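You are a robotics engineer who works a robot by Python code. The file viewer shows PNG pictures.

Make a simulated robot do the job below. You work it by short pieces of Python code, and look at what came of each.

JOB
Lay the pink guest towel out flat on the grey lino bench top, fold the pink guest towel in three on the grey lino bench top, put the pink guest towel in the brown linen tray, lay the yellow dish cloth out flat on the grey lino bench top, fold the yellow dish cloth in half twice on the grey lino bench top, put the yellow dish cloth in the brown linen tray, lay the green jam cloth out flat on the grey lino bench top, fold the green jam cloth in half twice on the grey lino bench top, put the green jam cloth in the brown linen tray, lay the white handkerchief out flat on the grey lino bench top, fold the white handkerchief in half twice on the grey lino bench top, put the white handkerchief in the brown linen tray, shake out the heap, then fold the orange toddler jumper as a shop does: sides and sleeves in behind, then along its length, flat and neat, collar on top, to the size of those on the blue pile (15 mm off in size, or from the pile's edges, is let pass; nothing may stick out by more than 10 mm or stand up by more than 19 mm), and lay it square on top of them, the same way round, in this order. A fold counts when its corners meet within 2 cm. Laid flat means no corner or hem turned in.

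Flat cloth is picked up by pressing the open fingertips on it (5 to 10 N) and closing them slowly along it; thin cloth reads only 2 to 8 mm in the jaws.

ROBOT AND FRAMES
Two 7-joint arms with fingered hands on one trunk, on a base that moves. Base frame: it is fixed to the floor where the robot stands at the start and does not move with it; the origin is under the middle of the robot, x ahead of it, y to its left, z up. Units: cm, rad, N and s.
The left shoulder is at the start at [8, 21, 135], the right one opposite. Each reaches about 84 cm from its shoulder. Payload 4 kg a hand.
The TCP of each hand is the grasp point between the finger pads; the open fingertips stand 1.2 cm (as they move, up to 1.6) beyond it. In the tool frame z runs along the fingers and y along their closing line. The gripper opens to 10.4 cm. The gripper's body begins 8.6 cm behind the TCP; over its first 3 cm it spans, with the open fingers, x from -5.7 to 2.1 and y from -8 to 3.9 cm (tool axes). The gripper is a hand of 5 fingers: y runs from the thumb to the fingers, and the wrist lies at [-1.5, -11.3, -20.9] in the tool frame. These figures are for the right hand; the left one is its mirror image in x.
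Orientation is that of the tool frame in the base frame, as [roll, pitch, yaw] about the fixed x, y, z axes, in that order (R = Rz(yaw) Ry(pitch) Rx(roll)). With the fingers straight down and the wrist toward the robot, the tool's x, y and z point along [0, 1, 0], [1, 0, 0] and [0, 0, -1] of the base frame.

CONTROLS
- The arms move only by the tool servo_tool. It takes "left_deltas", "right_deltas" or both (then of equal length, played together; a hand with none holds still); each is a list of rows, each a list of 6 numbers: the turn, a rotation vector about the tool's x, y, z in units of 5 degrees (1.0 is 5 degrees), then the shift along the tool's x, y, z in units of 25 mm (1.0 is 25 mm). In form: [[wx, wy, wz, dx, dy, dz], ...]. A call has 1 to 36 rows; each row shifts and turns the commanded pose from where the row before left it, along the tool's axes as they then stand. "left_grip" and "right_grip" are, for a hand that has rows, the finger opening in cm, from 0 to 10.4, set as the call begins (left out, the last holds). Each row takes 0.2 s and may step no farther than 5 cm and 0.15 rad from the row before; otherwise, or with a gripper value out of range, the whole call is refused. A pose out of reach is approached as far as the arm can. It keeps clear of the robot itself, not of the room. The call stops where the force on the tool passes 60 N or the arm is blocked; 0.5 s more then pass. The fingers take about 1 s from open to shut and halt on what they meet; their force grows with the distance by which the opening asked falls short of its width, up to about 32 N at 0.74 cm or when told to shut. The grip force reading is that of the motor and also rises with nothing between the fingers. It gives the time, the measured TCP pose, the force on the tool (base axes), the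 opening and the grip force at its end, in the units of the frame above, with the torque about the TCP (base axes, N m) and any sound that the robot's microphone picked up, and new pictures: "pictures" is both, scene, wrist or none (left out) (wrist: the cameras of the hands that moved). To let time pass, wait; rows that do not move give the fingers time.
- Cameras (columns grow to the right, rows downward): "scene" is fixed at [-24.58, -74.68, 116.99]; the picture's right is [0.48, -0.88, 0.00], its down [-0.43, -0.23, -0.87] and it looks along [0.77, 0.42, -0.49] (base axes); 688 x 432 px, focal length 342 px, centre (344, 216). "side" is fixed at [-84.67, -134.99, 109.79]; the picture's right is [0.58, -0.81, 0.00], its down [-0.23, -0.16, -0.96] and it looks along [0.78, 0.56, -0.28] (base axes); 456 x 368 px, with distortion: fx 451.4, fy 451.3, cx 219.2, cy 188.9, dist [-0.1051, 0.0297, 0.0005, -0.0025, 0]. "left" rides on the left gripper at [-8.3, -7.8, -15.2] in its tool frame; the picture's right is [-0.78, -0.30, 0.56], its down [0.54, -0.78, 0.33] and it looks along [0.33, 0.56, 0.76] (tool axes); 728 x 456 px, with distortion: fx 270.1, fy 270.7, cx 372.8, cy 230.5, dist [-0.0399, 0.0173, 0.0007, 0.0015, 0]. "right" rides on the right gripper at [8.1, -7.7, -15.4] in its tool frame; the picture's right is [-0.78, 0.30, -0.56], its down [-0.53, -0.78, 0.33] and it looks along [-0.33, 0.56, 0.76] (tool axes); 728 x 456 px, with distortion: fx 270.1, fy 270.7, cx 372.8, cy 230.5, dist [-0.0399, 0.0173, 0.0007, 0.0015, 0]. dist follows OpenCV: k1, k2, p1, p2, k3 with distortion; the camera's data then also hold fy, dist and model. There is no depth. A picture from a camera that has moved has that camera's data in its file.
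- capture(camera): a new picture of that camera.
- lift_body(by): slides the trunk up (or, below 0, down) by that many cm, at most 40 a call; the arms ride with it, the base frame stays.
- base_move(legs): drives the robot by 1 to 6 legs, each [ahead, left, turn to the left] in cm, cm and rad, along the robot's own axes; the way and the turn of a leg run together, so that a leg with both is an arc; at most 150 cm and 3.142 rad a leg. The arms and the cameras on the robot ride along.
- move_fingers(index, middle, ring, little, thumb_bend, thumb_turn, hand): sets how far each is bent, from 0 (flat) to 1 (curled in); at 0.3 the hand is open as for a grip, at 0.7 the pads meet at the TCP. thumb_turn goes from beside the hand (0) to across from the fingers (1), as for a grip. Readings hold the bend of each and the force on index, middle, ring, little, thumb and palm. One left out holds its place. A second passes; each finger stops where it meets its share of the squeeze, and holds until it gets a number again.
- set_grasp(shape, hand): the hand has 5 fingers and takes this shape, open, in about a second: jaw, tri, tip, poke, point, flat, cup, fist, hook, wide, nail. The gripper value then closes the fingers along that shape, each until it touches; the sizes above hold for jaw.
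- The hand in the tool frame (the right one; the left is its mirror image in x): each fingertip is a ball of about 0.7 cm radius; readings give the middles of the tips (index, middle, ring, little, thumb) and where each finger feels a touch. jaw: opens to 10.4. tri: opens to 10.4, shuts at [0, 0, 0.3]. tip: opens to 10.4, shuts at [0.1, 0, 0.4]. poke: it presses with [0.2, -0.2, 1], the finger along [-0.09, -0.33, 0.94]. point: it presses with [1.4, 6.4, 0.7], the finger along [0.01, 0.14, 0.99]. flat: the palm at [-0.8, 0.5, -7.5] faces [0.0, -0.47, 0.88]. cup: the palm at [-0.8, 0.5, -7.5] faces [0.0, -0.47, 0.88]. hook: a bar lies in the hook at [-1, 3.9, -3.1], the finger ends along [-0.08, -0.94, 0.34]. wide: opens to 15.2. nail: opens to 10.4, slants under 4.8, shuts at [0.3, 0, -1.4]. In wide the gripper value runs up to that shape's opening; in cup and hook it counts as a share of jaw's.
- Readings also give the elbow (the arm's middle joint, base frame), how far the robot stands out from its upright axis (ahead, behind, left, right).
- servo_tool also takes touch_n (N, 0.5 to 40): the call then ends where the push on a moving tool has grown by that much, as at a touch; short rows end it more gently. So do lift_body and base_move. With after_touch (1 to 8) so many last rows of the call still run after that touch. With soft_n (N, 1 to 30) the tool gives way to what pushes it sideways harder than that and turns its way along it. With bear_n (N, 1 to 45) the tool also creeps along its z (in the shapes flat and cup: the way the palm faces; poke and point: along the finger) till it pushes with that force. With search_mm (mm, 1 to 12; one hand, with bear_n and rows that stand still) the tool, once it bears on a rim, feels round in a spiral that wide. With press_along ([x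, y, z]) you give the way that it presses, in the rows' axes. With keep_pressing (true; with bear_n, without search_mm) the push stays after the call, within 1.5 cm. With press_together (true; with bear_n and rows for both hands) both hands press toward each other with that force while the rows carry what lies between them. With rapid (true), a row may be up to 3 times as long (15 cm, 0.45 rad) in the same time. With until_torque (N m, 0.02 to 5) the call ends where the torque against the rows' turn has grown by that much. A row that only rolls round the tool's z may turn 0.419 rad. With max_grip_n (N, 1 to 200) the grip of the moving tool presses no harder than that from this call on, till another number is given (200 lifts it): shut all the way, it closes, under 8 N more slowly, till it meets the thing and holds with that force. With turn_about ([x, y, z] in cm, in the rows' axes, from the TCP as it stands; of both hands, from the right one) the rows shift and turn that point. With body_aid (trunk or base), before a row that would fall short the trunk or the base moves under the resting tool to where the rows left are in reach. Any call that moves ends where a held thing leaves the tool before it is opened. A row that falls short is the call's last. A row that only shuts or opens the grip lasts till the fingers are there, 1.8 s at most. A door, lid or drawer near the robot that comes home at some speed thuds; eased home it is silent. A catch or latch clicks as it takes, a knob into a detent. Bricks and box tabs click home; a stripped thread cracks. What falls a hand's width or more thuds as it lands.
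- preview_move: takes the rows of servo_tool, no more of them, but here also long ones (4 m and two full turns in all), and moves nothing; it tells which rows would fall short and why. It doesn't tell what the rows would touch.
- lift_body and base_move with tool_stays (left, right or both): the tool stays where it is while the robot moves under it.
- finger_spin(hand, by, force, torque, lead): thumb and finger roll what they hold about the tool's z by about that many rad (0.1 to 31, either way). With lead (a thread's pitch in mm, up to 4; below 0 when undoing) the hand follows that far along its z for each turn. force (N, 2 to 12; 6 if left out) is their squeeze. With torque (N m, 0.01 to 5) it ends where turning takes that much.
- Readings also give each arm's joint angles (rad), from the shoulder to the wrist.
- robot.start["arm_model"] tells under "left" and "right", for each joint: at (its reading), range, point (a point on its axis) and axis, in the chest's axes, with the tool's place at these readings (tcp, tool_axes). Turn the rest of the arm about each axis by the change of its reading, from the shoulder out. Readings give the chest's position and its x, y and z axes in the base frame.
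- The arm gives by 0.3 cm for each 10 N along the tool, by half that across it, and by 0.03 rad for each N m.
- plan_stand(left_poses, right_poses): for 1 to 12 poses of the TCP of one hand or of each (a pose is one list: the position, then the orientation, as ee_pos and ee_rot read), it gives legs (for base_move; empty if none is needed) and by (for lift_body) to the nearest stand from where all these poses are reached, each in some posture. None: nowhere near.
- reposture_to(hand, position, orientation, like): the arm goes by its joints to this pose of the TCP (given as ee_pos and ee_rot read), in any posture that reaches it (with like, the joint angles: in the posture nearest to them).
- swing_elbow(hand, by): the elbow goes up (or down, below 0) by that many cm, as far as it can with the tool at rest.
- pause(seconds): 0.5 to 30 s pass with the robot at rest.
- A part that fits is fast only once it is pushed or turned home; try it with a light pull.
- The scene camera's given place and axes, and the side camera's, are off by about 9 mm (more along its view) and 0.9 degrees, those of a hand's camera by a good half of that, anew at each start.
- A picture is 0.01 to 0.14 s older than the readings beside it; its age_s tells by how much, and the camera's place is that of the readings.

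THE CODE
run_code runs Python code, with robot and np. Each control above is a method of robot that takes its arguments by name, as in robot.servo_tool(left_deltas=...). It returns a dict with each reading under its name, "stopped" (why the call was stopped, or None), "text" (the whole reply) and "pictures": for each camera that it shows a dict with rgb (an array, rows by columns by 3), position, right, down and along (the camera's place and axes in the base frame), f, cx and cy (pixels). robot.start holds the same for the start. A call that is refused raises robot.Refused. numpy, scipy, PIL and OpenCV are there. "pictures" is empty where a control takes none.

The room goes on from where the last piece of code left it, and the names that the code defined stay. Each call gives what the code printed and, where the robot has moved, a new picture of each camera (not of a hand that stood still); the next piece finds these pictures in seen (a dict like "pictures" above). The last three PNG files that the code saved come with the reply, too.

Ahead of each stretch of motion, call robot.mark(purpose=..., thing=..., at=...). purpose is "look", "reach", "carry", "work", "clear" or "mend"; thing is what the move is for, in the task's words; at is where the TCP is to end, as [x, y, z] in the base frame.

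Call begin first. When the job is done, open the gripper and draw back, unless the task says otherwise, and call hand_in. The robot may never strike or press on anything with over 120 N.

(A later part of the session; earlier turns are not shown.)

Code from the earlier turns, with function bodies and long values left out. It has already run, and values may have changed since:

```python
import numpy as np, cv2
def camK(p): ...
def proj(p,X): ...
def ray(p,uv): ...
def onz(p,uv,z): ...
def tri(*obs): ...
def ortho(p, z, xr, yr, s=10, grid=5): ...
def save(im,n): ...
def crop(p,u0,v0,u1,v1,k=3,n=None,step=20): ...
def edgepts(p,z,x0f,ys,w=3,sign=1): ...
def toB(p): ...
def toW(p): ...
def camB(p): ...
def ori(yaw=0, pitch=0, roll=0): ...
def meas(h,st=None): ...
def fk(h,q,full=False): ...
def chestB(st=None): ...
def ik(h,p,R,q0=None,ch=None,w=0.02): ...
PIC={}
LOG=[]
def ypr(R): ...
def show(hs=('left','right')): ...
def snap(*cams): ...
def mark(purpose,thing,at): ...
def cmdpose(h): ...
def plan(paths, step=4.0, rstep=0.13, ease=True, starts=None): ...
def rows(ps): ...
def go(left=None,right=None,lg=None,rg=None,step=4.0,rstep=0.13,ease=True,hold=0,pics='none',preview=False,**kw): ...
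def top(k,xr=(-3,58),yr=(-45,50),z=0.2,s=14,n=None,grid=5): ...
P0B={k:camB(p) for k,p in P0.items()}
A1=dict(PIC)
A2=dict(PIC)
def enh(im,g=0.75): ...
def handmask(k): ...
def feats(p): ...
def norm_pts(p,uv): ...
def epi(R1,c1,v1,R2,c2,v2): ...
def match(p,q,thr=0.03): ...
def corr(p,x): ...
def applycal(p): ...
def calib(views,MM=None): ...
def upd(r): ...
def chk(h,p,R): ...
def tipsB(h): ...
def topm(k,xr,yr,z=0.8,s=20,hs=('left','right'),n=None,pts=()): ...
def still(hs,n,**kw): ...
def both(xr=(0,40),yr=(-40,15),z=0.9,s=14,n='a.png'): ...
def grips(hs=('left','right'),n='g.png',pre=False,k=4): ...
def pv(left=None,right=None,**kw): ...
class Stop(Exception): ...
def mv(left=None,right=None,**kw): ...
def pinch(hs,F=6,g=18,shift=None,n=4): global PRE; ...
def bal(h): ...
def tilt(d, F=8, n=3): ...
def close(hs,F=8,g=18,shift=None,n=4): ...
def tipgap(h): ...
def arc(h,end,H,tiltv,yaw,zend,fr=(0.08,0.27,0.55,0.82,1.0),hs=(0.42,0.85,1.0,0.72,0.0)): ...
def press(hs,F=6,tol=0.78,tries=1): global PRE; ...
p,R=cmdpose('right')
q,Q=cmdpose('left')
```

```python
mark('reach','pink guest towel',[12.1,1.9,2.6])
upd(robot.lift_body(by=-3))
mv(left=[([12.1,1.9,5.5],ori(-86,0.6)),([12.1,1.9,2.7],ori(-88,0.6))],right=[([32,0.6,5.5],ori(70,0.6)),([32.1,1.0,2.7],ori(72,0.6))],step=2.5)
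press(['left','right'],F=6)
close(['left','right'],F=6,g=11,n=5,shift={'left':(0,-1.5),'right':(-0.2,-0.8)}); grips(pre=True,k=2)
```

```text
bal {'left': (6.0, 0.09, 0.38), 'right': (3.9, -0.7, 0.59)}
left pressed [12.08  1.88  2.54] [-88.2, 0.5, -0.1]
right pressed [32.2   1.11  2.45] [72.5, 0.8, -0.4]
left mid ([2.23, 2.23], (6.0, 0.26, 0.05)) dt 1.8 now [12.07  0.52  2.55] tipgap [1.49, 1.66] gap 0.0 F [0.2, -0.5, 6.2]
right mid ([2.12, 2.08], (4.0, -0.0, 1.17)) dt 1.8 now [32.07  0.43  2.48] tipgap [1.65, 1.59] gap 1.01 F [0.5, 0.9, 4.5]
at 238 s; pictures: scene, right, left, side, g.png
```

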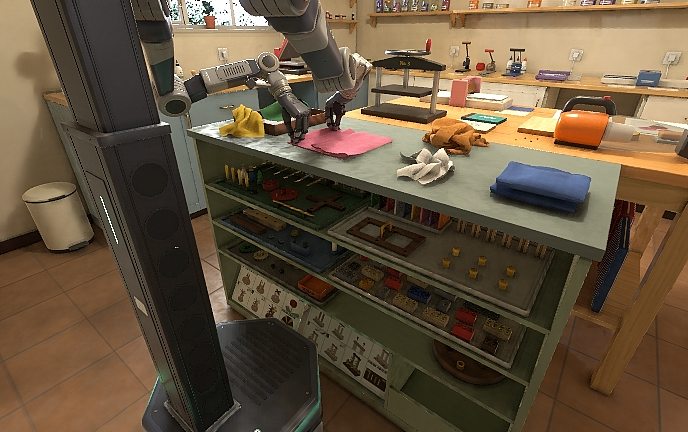

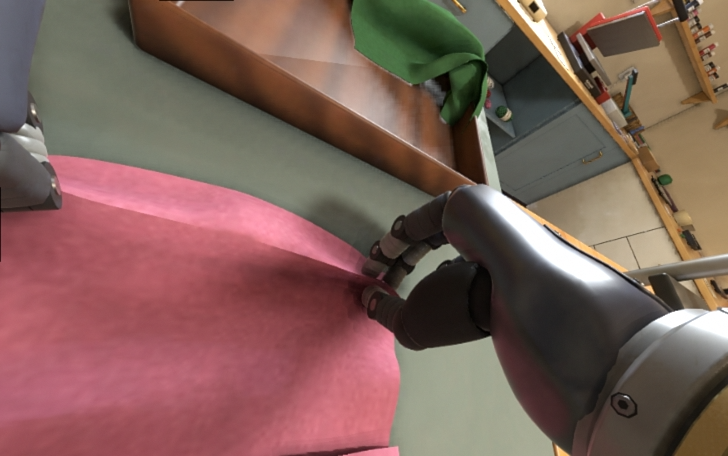

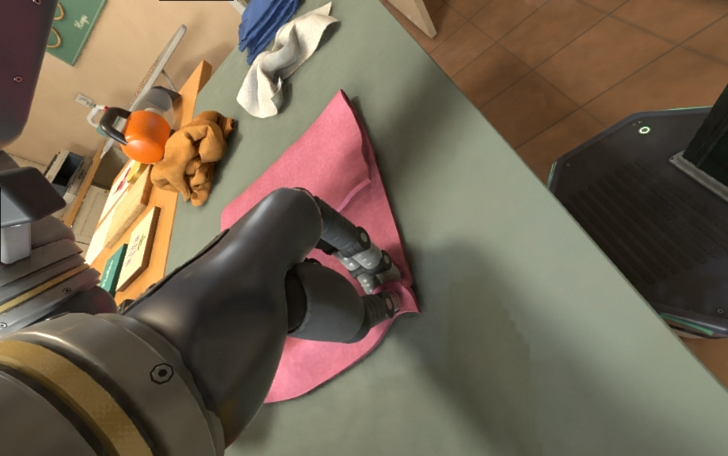

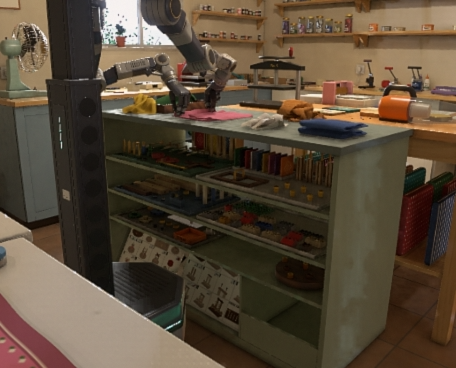

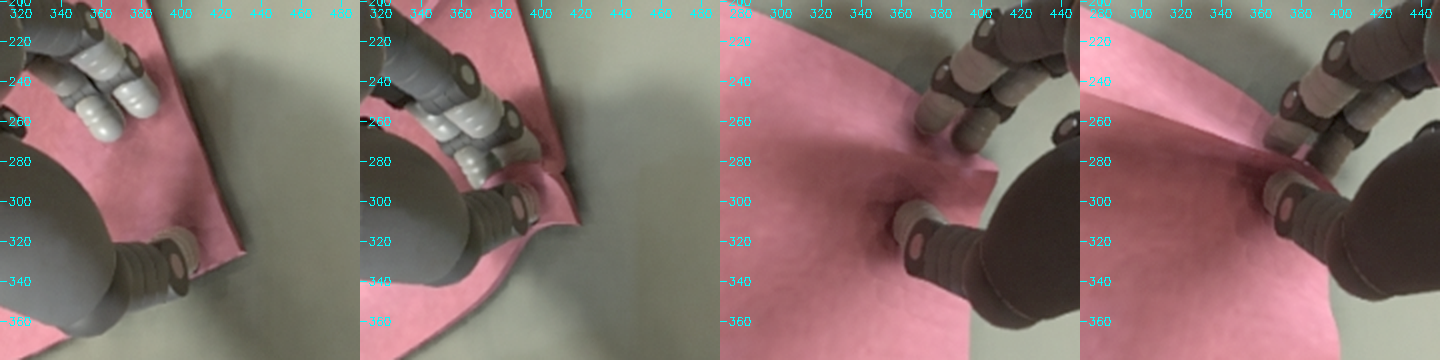

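```python
mark('work','pink guest towel',[11,-16.2,9])
mv(left=[([12,-0.3,5.5],ori(-88,-3)),([11.7,-4,10],ori(-88,-10)),([11.3,-10.5,11.5],ori(-88,-20)),([11.0,-16.2,9],ori(-88,-26))],
   right=[([32,-0.4,5.5],ori(72,3)),([31.8,-4.2,10],ori(76,10)),([31.5,-10.8,11.5],ori(80,20)),([31.3,-16.5,9],ori(82,28))],step=2.2); show(); print(tipgap('left'),tipgap('right'))
snap('left','right','scene'); both((0,40),(-32,12),z=1.6,s=16); save(enh(crop(PIC['scene'],275,100,405,170,10),.8),'b.png')
```

```text
left p [ 11.12 -16.42   8.83] ypr [-88.  -25.9  -0.1] F [ 0.2  0.  -0.2] gap 0.0 gf 10.8 ff [0.0, 0.0, 0.1, 0.1, 0.1, 0.0] elb [ 4. 13. 25.]
right p [ 31.27 -16.64   8.58] ypr [81.5 27.4  0.3] F [-0.8  0.2 -0.3] gap 0.69 gf 11.3 ff [0.0, 0.0, 0.0, 0.0, 0.0, 0.0] elb [  0. -33.  20.]
[1.52, 1.63] [1.5, 1.52]
at 241 s; pictures: scene, right, left, side, a.png, b.png
```

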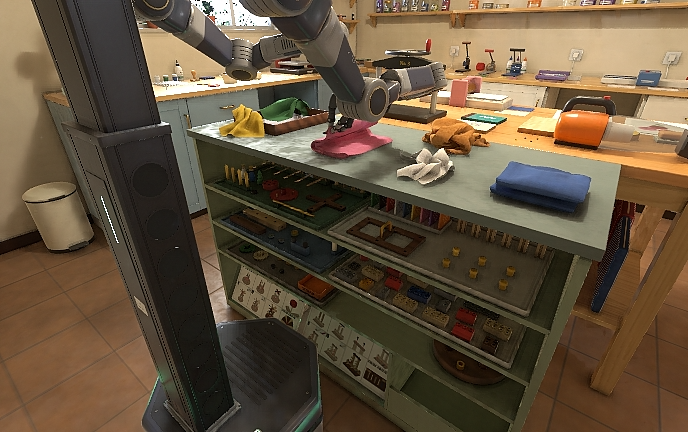

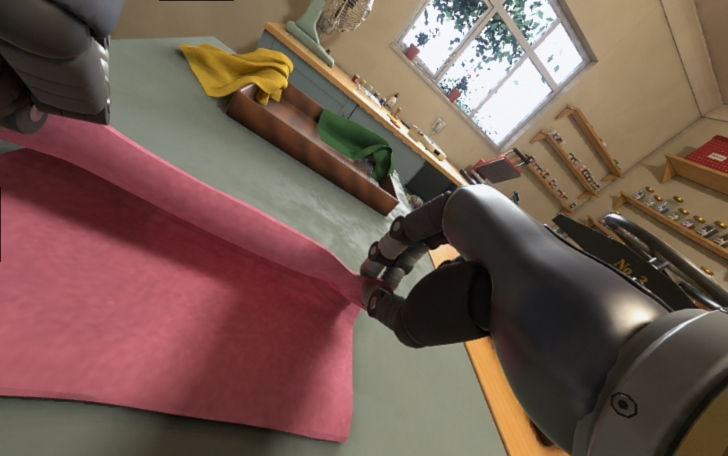

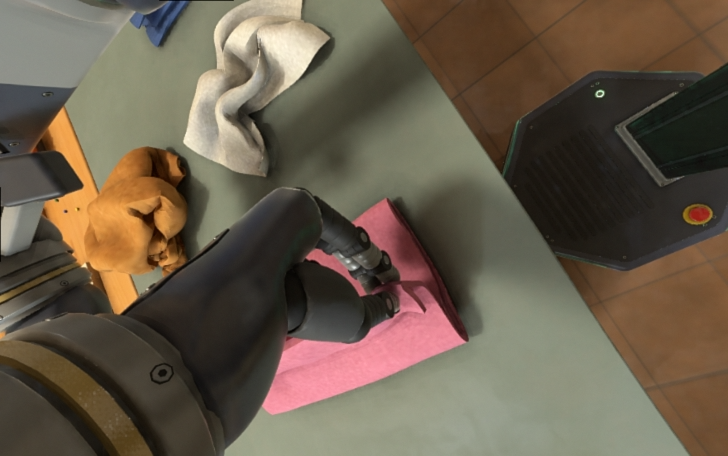

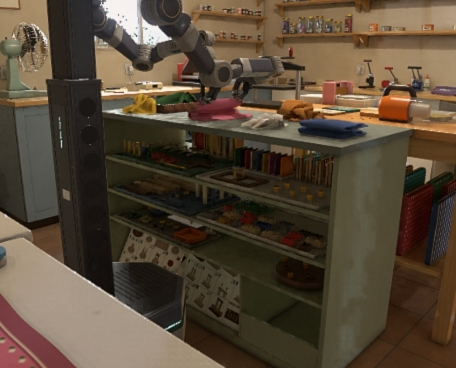

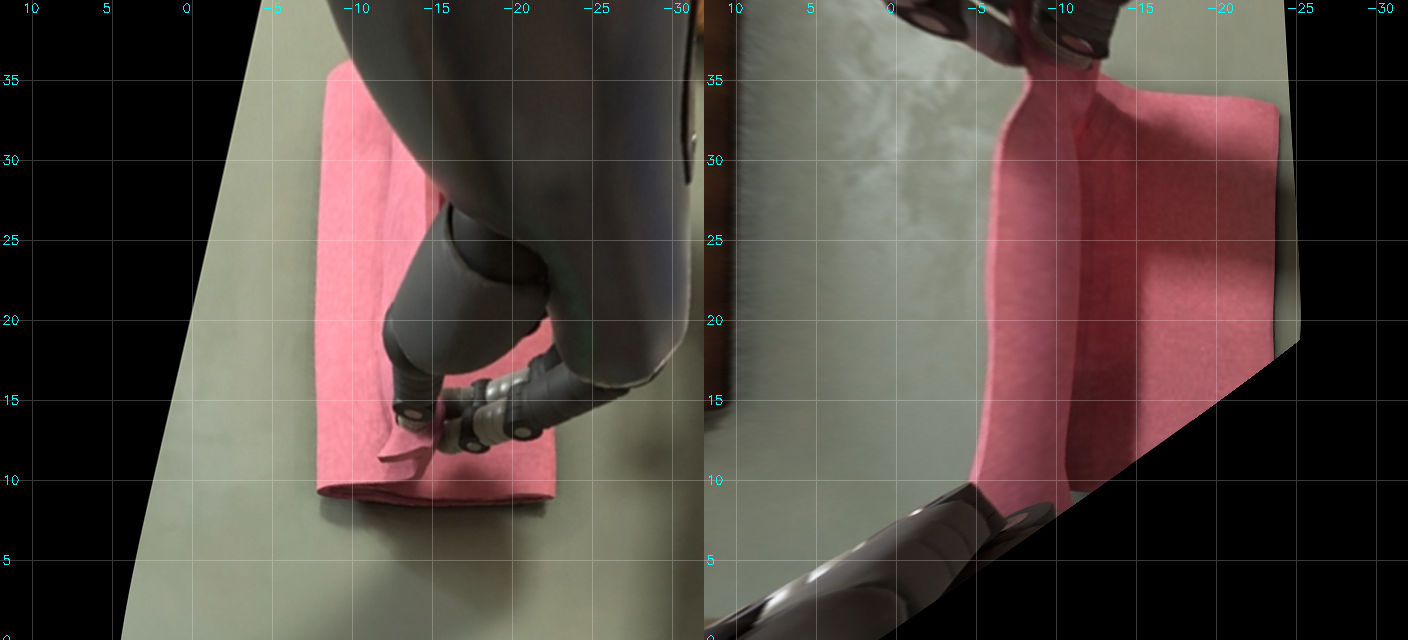

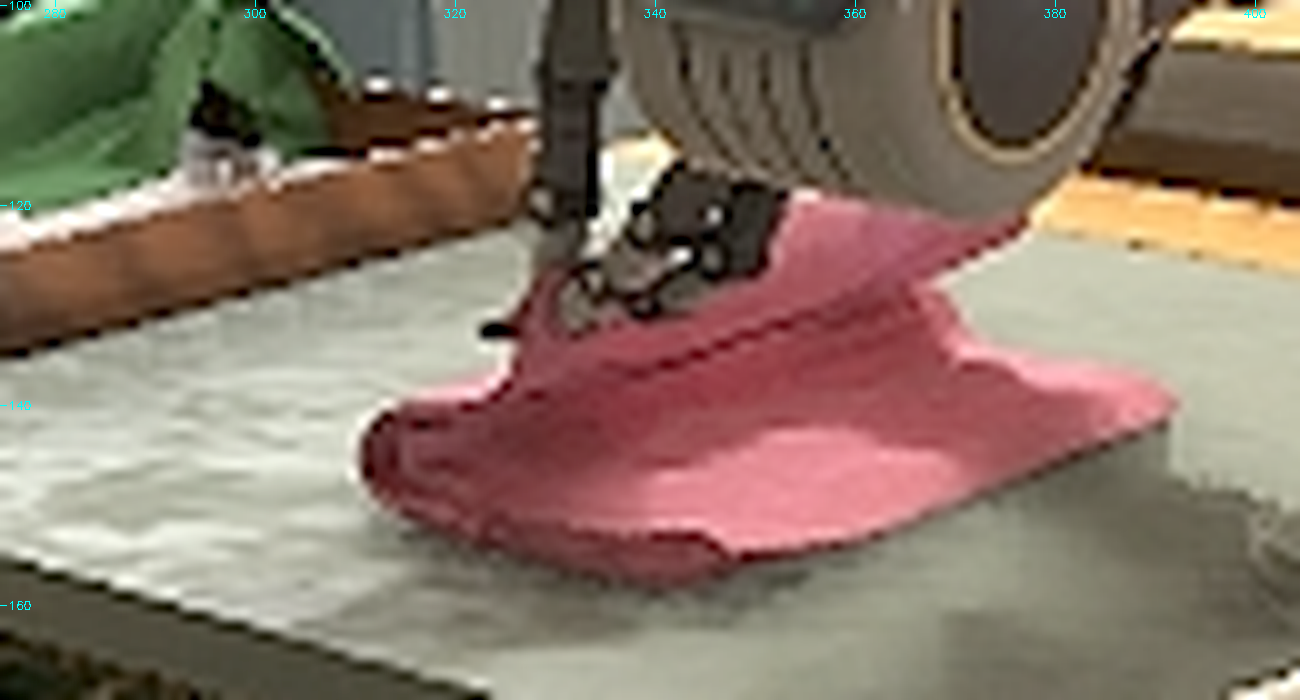

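```python
mv(left=[([10.9,-17.5,8.6],None)],right=[([31.3,-17.8,8.5],None)],step=1)
mark('clear','pink guest towel',[11,-17,14])
still(['left','right'],4,left_grip=7,right_grip=7)
snap('scene'); i1=crop(PIC['scene'],290,100,410,170,6)
mv(left=[([10.9,-16.5,11],ori(-86,-18)),([10.5,-12,15],ori(-70,0))],right=[([31.3,-18.5,11],ori(80,20)),([29,-20,15],ori(55,0))],step=2.5); show()
snap('left','right','scene'); both((0,40),(-32,2),z=2.0,s=20); save(enh(np.hstack([i1,crop(PIC['scene'],290,100,410,170,6)]),.8),'b.png')
```

```text
left p [ 10.56 -12.07  15.13] ypr [-70.   -0.1   0.2] F [-0.3  0.3  0.2] gap 7.07 gf 0.0 ff [0.1, 0.0, 0.0, 0.1, 0.2, 0.0] elb [-3. 22. 20.]
right p [ 28.93 -20.07  14.89] ypr [54.8  0.3  0.2] F [ 0.1  0.3 -0.4] gap 6.94 gf 0.1 ff [0.0, 0.1, 0.1, 0.0, 0.0, 0.1] elb [ -1. -33.  18.]
at 246 s; pictures: scene, right, left, side, a.png, b.png
```

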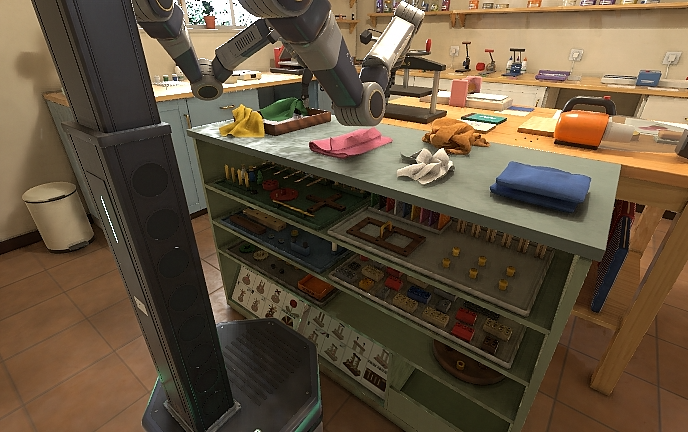

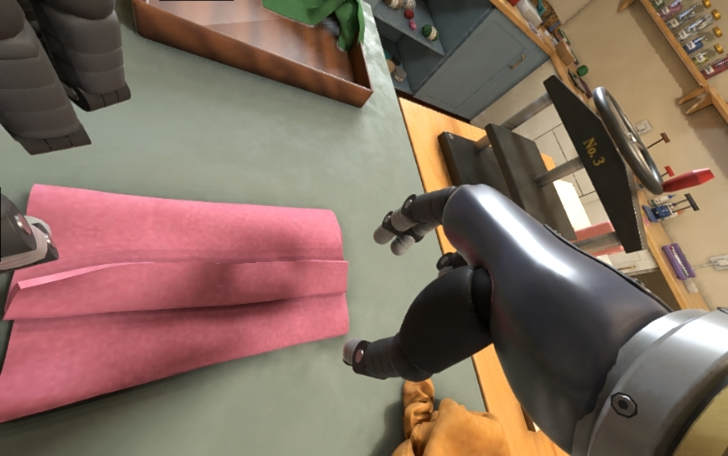

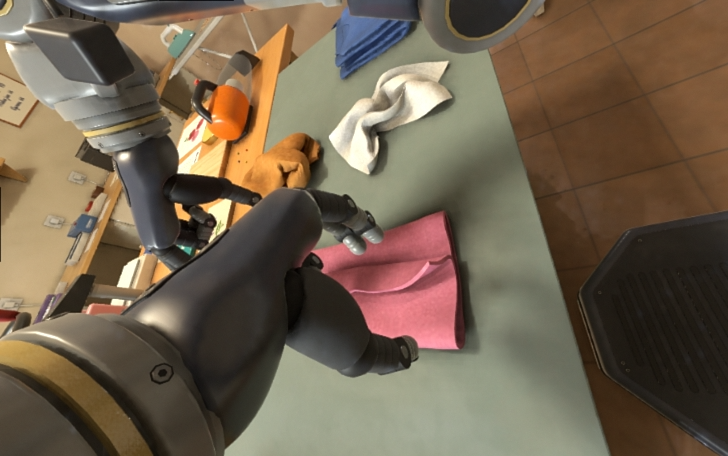

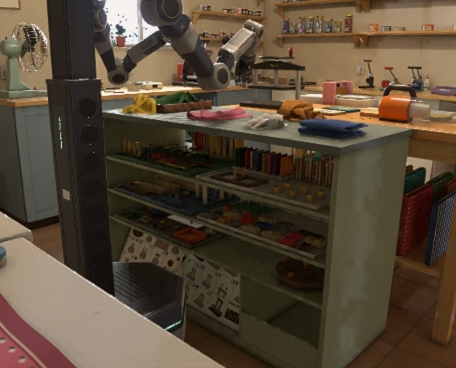

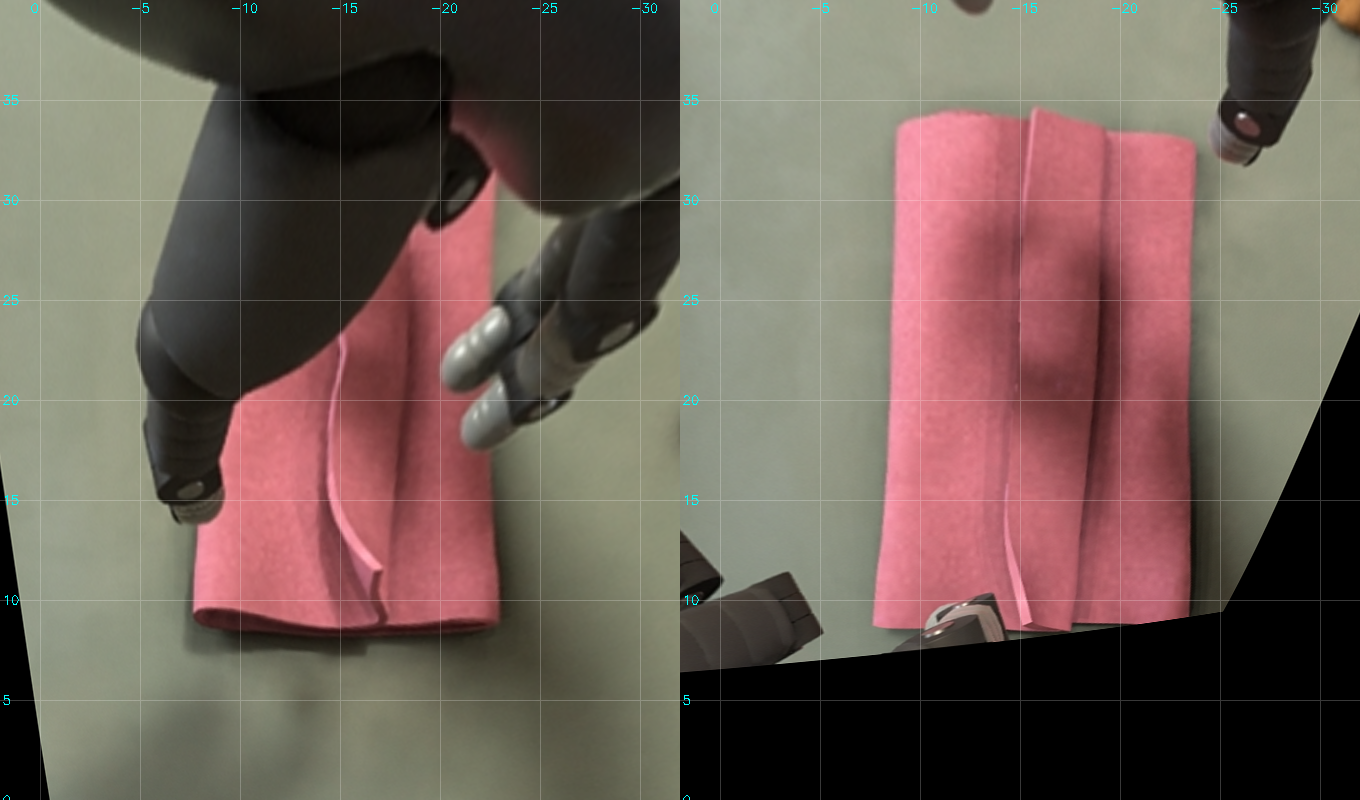

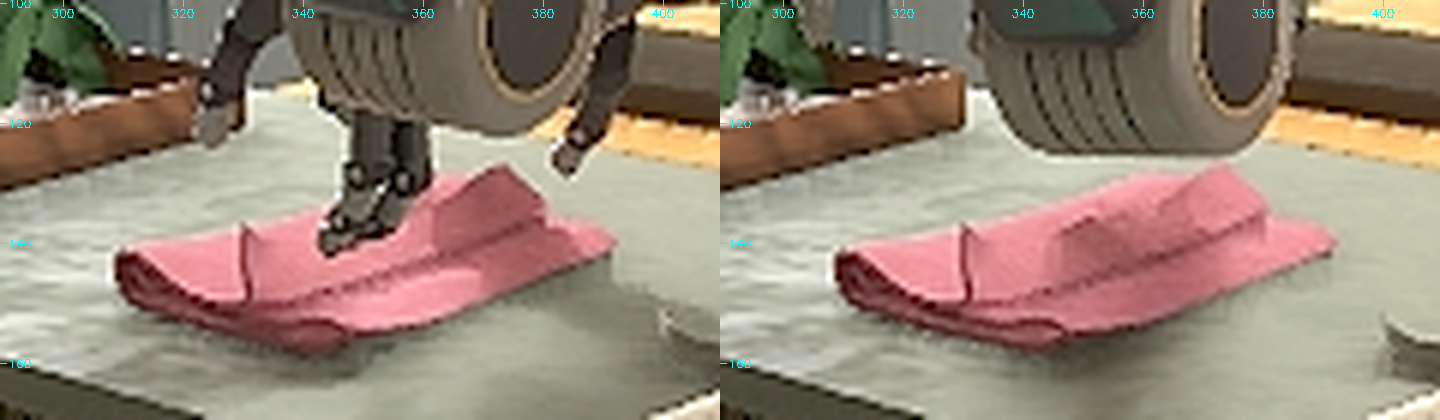

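```python
mark('work','pink guest towel',[12.5,-21,4.7])
mv(left=[([12,-11.3,8],ori(-80)),([12.3,-12.3,4.9],ori(-82)),([12.3,-15,4.6],None),([12.3,-20.5,4.7],None),([12.3,-22.5,7],None),([11.5,-17,14],ori(-65))],
   right=[([29.5,-13,9],ori(70)),([30,-12.8,4.9],ori(76)),([30,-16,4.6],None),([30,-22,4.7],None),([30,-24,7],None),([28,-22,14],ori(55))],lg=0.8,rg=0.8,step=2); show()
snap('left','right','scene'); both((0,40),(-32,2),z=2.0,s=20); save(enh(crop(PIC['scene'],290,100,410,170,9),.8),'b.png')
```

```text
left p [ 11.41 -17.13  13.96] ypr [-65.   -0.4  -0.3] F [-0.1  0.2 -0.6] gap 0.79 gf 0.2 ff [0.0, 0.1, 0.0, 0.0, 0.1, 0.0] elb [-1. 19. 20.]
right p [ 28.11 -22.02  13.92] ypr [55.2 -0.  -0.2] F [-0.2 -0.2  0.2] gap 0.84 gf 0.1 ff [0.0, 0.0, 0.0, 0.1, 0.0, 0.1] elb [ -2. -34.  18.]
at 251 s; pictures: scene, right, left, side, a.png, b.png
```

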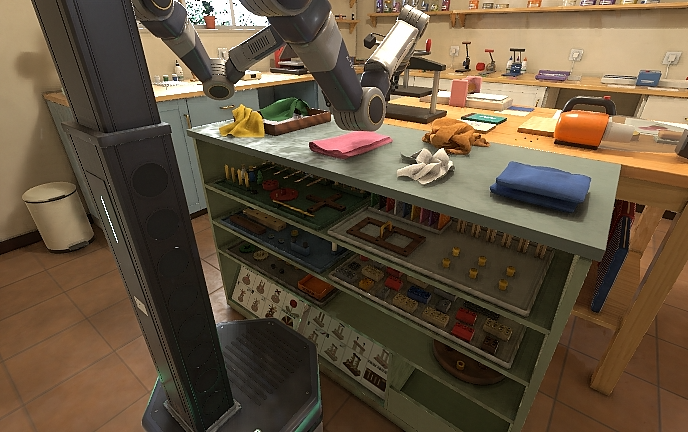

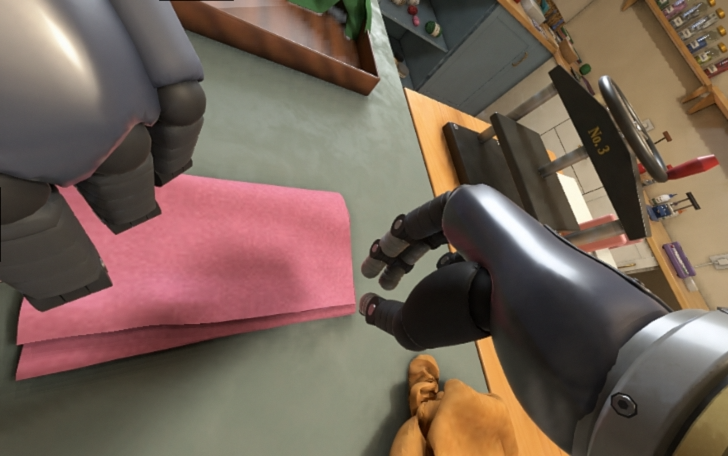

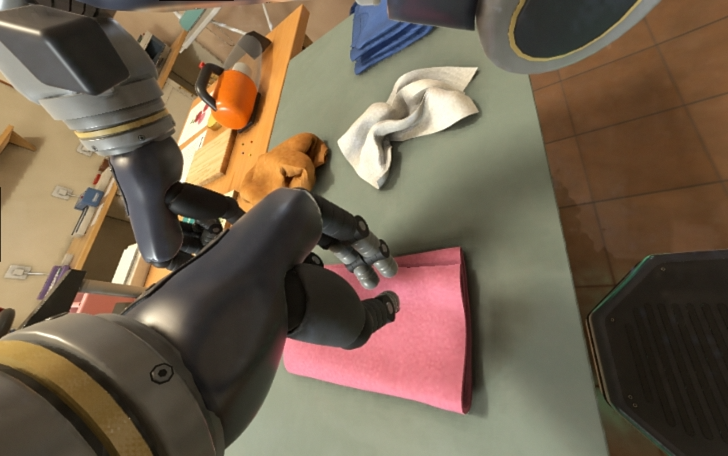

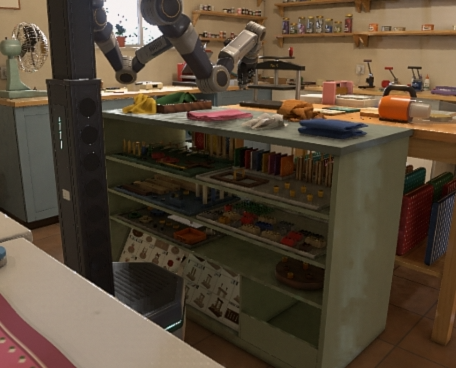

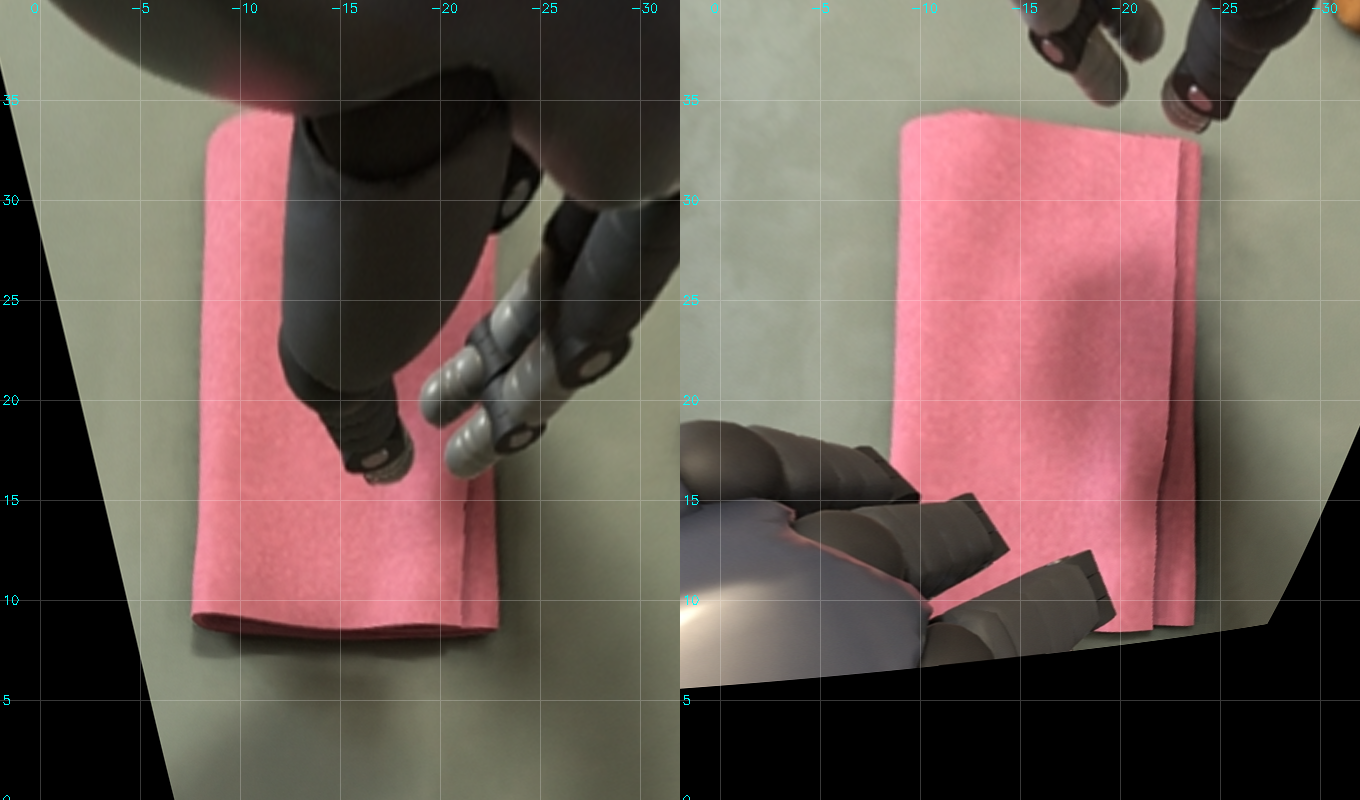

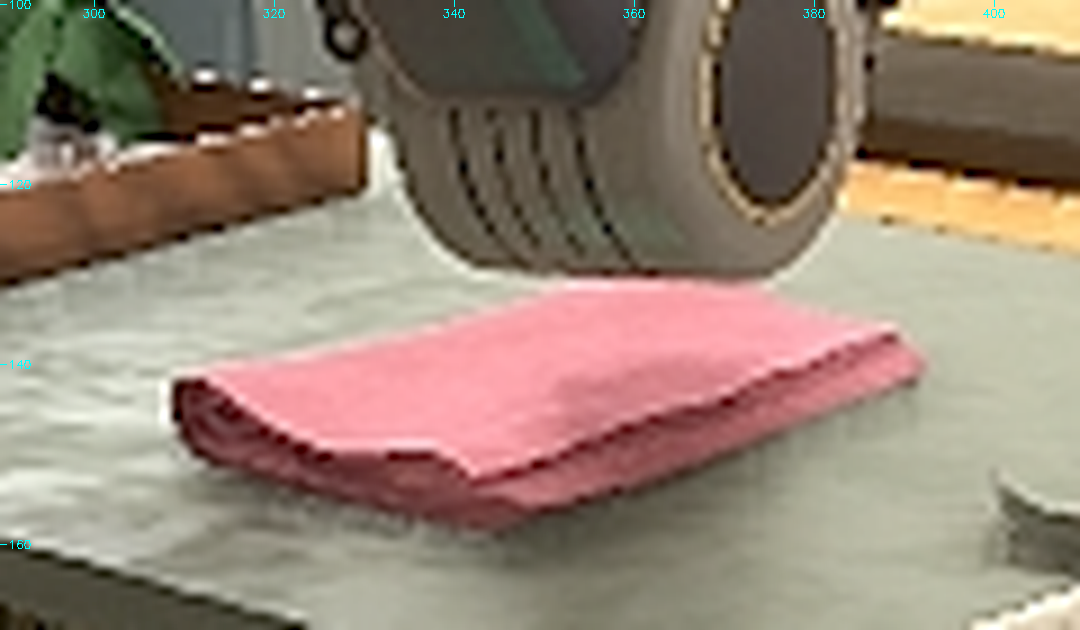

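```python
save(enh(np.hstack([crop(PIC['left'],400,230,500,430,5,step=10),crop(PIC['right'],0,260,100,460-4,5,step=10)[:1000] if False else np.vstack([crop(PIC['right'],0,300,100,400,5,step=10),crop(PIC['right'],280,260,380,360,5,step=10)])]),.8),'a.png')
print(tri((PIC['left'],(461,264.5)),(PIC['right'],(17.5,344.5))),tri((PIC['left'],(460,247)),(PIC['right'],(16,380.5))))
print(tri((PIC['left'],(461,264.5)),(PIC['right'],(17.5,344.5)),(PIC['scene'],(343,152.5))))
```

```text
(array([  8.59061444, -21.31465095,   1.47663595]), [0.31, 0.31]) (array([  8.6885602 , -23.39919907,   1.05045079]), [0.32, 0.32])
(array([  8.61195759, -21.3194655 ,   1.62425185]), [0.32, 0.3, 0.06])
at 251 s; pictures: a.png
```

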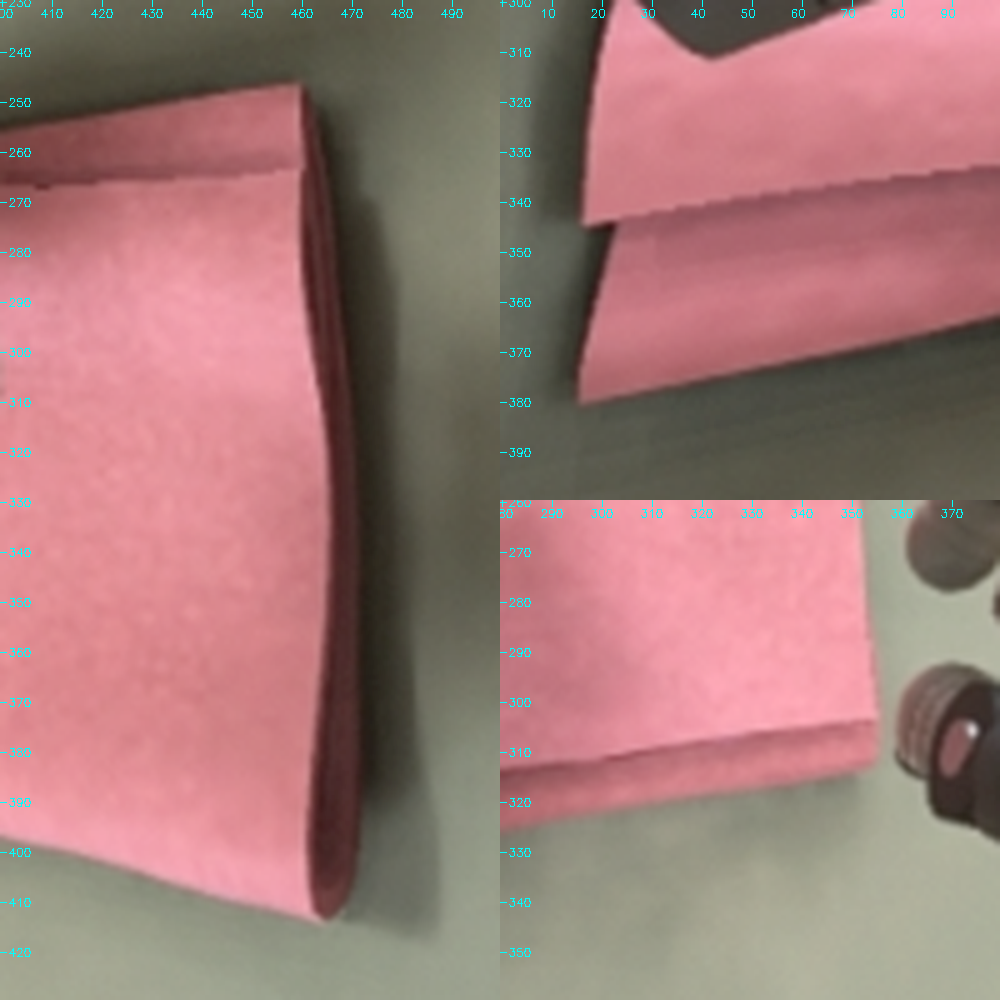

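```python
mark('work','pink guest towel',[11,-11.2,3.7])
mv(left=[([11,-10,8],ori(-80)),([11,-9.0,5.4],ori(-82)),([11,-9.6,4.5],None),([11,-11.3,3.7],None)],
   right=[([30.5,-12,9],ori(68)),([31,-10.2,5.4],ori(72)),([31,-10.5,4.5],None),([31,-11.2,3.8],None)],step=1.8,hold=2); show()
mv(left=[([11,-11.3,7],None),([11.4,-15,14],ori(-65))],right=[([31,-11.2,7],None),([28,-20,14],ori(55))],step=3)
snap('left','right','scene'); both((0,40),(-32,2),z=1.5,s=20); save(enh(crop(PIC['scene'],290,100,410,170,9),.8),'b.png')
```

```text
left p [ 11.09 -11.15   3.61] ypr [-81.9   0.3   0.1] F [-0.   1.6  0.2] gap 0.8 gf 0.1 ff [0.1, 0.0, 0.0, 0.0, 0.0, 0.1] elb [-8. 22. 17.]
right p [ 31.09 -11.19   3.88] ypr [71.9  0.4  0.2] F [-0.7  0.4  0.8] gap 0.84 gf 0.0 ff [0.0, 0.0, 0.1, 0.0, 0.0, 0.0] elb [  0. -30.  20.]
at 255 s; pictures: scene, right, left, side, a.png, b.png
```

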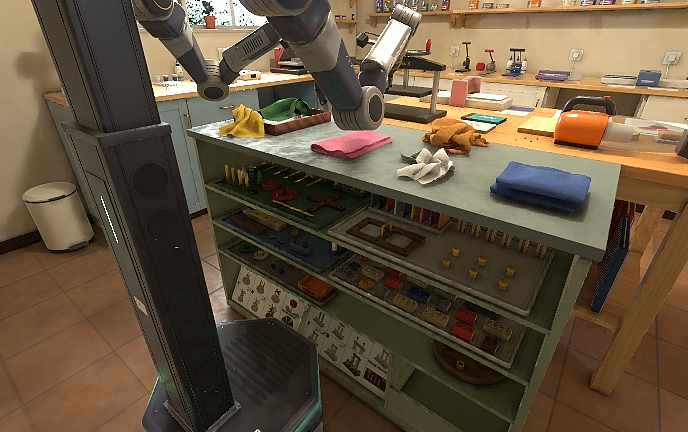

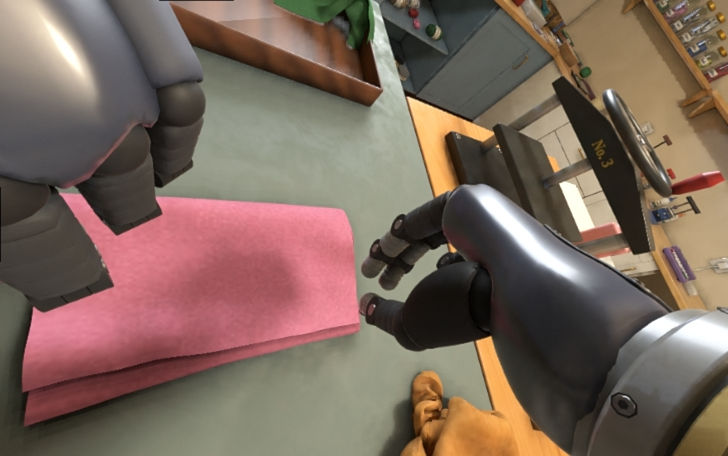

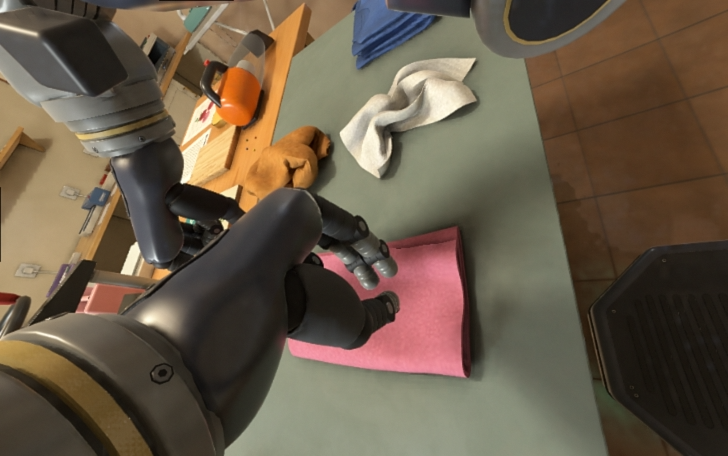

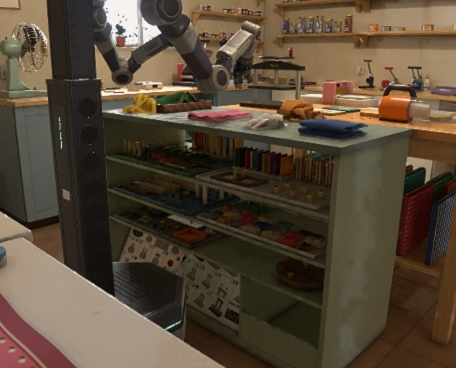

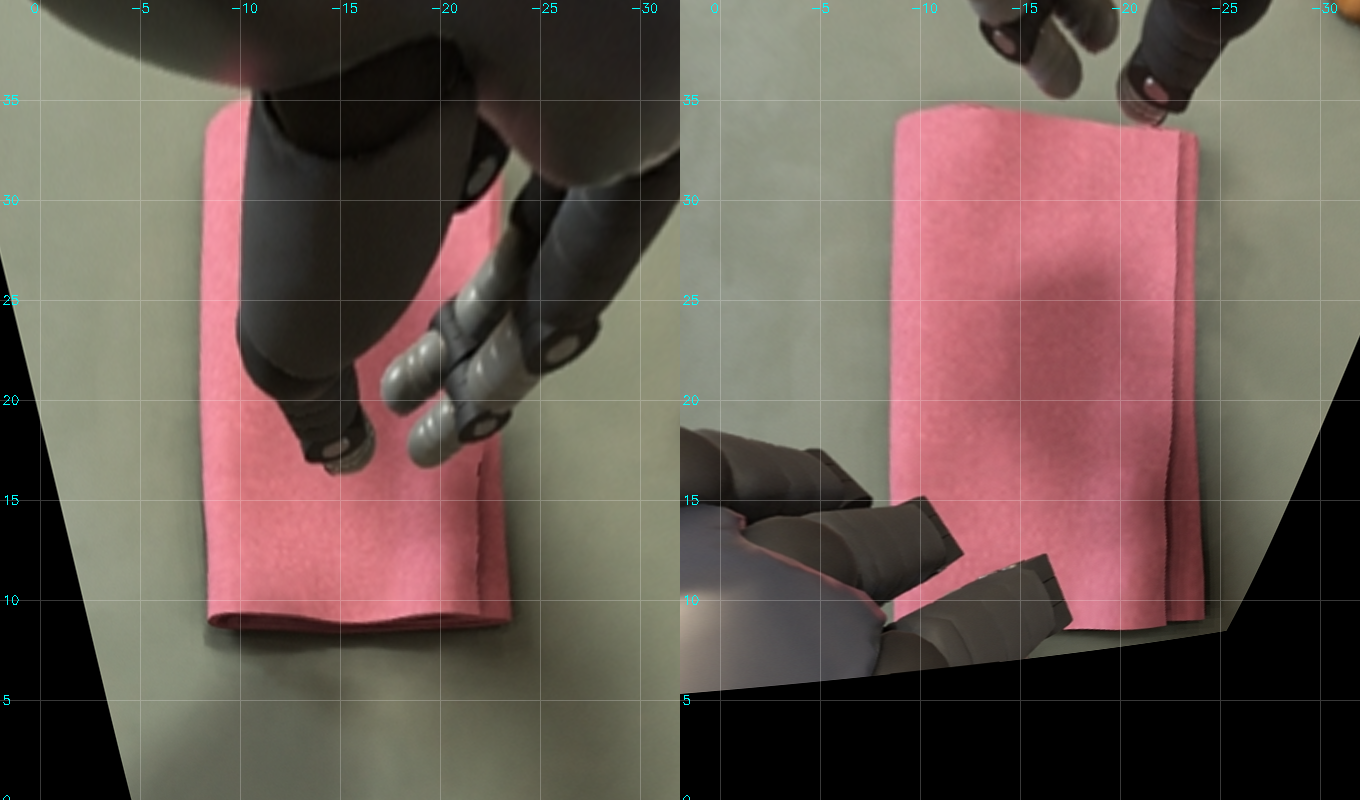

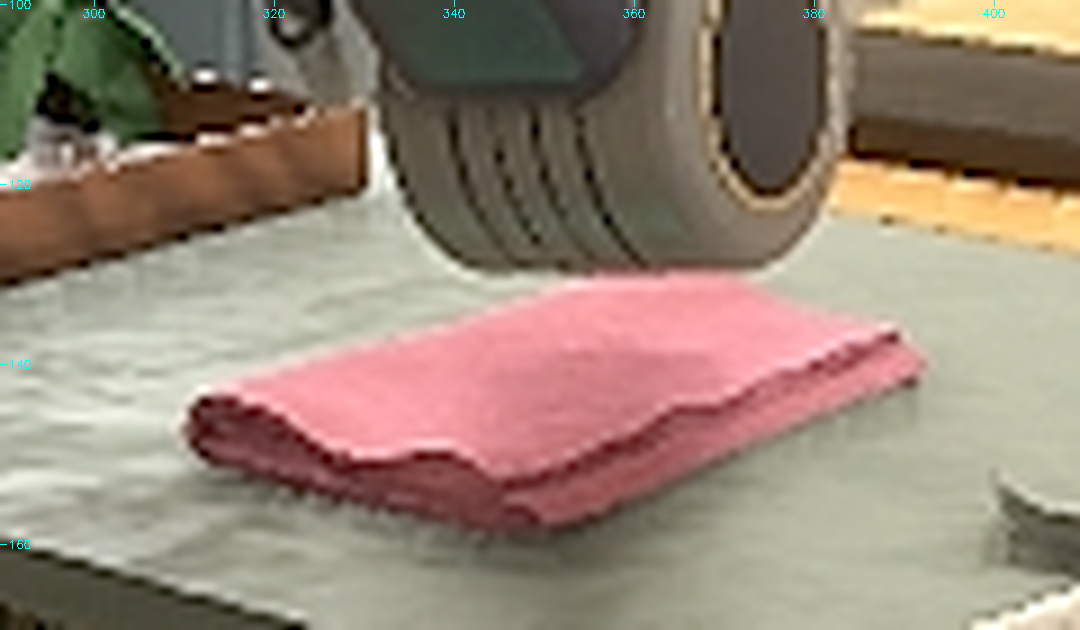

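```python
import random
wl=[p for p in LOG if p['name'] in('left','right')]
print(len(wl))
sel=[]
for p in wl:
    if p['position'][2]<24: continue
    if all(q['name']!=p['name'] or np.linalg.norm(q['position']-p['position'])>9 or np.dot(q['along'],p['along'])<0.9 for q in sel): sel.append(p)
print(len(sel),[p['name'][0] for p in sel])
def static_mask(p,uv):
    hsv=cv2.cvtColor(p['rgb'],cv2.COLOR_RGB2HSV); m=((hsv[...,0]>160)|(hsv[...,0]<3))&(hsv[...,1]>70)
    m=cv2.dilate(m.astype(np.uint8),np.ones((15,15)))>0
    return ~m[uv[:,1].astype(int).clip(0,m.shape[0]-1),uv[:,0].astype(int).clip(0,m.shape[1]-1)]
for p in sel:
    kp,de=feats(p); ok=static_mask(p,kp); p['kp'],p['de']=kp[ok],de[ok]
V2=sel+[P0B[k] for k in P0B]
MM=[m for i,p in enumerate(V2) for q in V2[i+1:] for m in [match(p,q,0.012)] if m and len(m[2])>=14]
print(len(MM))
MM=calib(V2,MM)
for p in V2+LOG+list(A1.values())+list(A2.values()): applycal(p)
```

```text
114
16 ['l', 'r', 'l', 'r', 'l', 'r', 'r', 'l', 'r', 'l', 'r', 'l', 'l', 'r', 'r', 'l']
57
57 pairs 2227 pts; median before/after 0.48 0.35
left [ 0.29 -0.32 -0.98] [-0.8  -0.47  0.06] sd [0.05 0.05 0.05] [0.12 0.08 0.17]
right [-0.27  0.29 -0.39] [-0.4  -0.17  0.29] sd [0.05 0.05 0.05] [0.12 0.08 0.17]
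scene [-0.25  0.08  0.1 ] [-0.05 -0.16 -0.13] sd [0.32 0.37 0.37] [0.48 0.48 0.51]
side [ 0.53 -0.17 -0.09] [0.05 0.19 0.08] sd [0.3  0.31 0.38] [0.48 0.47 0.53]
at 255 s; pictures: none, as the robot has not moved
```

```python
ims=[]
for h in('left','right'):
    p=PIC[h]; P,R=p['tcp']; T=P+p['tips']@R.T; uv=proj(p,T[[0,1,4]])
    box=(320,210,440,330) if h=='left' else (320,210,440,330)
    im=crop(p,*box,4)
    for (u,v),t in zip(uv,T[[0,1,4]]): cv2.circle(im,(int((u-box[0]+.5)*4),int((v-box[1]+.5)*4)),int(4*270*.7/np.dot(t-p['position'],p['along'])),(0,255,0),1)
    ims.append(im)
save(np.hstack(ims),'a.png')
cands=[(i,p['name'],p['position'].round(0).tolist(),proj(p,np.array([[29,24,2.]])).round(0).tolist()) for i,p in enumerate(LOG) if p['name'] in('left','right') and 0<proj(p,np.array([29,24,2.]))[0]<728 and 0<proj(p,np.array([29,24,2.]))[1]<456 and p['position'][2]>30]
print(cands)
```

```text
[(1, 'left', [5.0, -27.0, 42.0], [[264.0, 326.0]]), (3, 'left', [7.0, 13.0, 33.0], [[350.0, 306.0]]), (18, 'left', [1.0, 5.0, 33.0], [[310.0, 289.0]]), (28, 'left', [-3.0, 1.0, 38.0], [[359.0, 312.0]]), (31, 'left', [1.0, -0.0, 33.0], [[290.0, 430.0]]), (33, 'left', [1.0, -0.0, 33.0], [[290.0, 430.0]]), (79, 'right', [19.0, -1.0, 55.0], [[276.0, 223.0]]), (83, 'right', [19.0, -1.0, 55.0], [[276.0, 223.0]]), (89, 'right', [20.0, -40.0, 31.0], [[355.0, 55.0]]), (92, 'right', [19.0, 2.0, 61.0], [[253.0, 265.0]]), (96, 'right', [20.0, -22.0, 38.0], [[335.0, 104.0]]), (142, 'right', [18.0, -22.0, 30.0], [[268.0, 13.0]])]
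at 255 s; pictures: a.png
```

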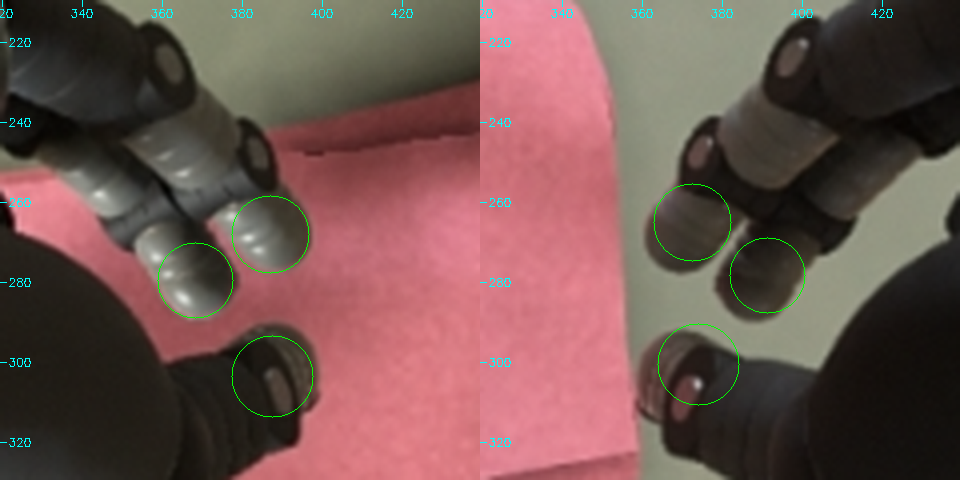

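```python
li=[i for i,p in enumerate(LOG) if p['name']=='left' and abs(p['position'][0]-1)<4 and p['position'][2]<22 and p['position'][1]>-5]
print(li,[LOG[i]['position'].round(0).tolist() for i in li])
save(enh(np.hstack([top(LOG[83],(0,52),(8,46),z=1.5,s=17),top(LOG[96],(0,52),(8,46),z=1.5,s=17)]),.8),'a.png')
save(enh(np.hstack([crop(LOG[83],105,120,385,260,4)]),.75),'b.png')
rl=[i for i,p in enumerate(LOG) if p['name']=='right' and np.linalg.norm(p['position']-np.array([19,-6,27]))<5]; print(rl)
save(enh(crop(LOG[rl[0]],60,0,440,200,4),.75),'c.png')
```

```text
[16, 44, 47, 55, 61, 63, 68, 133, 135] [[4.0, -3.0, 19.0], [1.0, -1.0, 16.0], [1.0, 2.0, 16.0], [1.0, 3.0, 18.0], [0.0, -4.0, 19.0], [0.0, -5.0, 19.0], [3.0, -2.0, 19.0], [4.0, 9.0, 18.0], [4.0, 8.0, 18.0]]
[50, 52, 56, 59, 72, 108, 111, 131]
at 255 s; pictures: a.png, b.png, c.png
```

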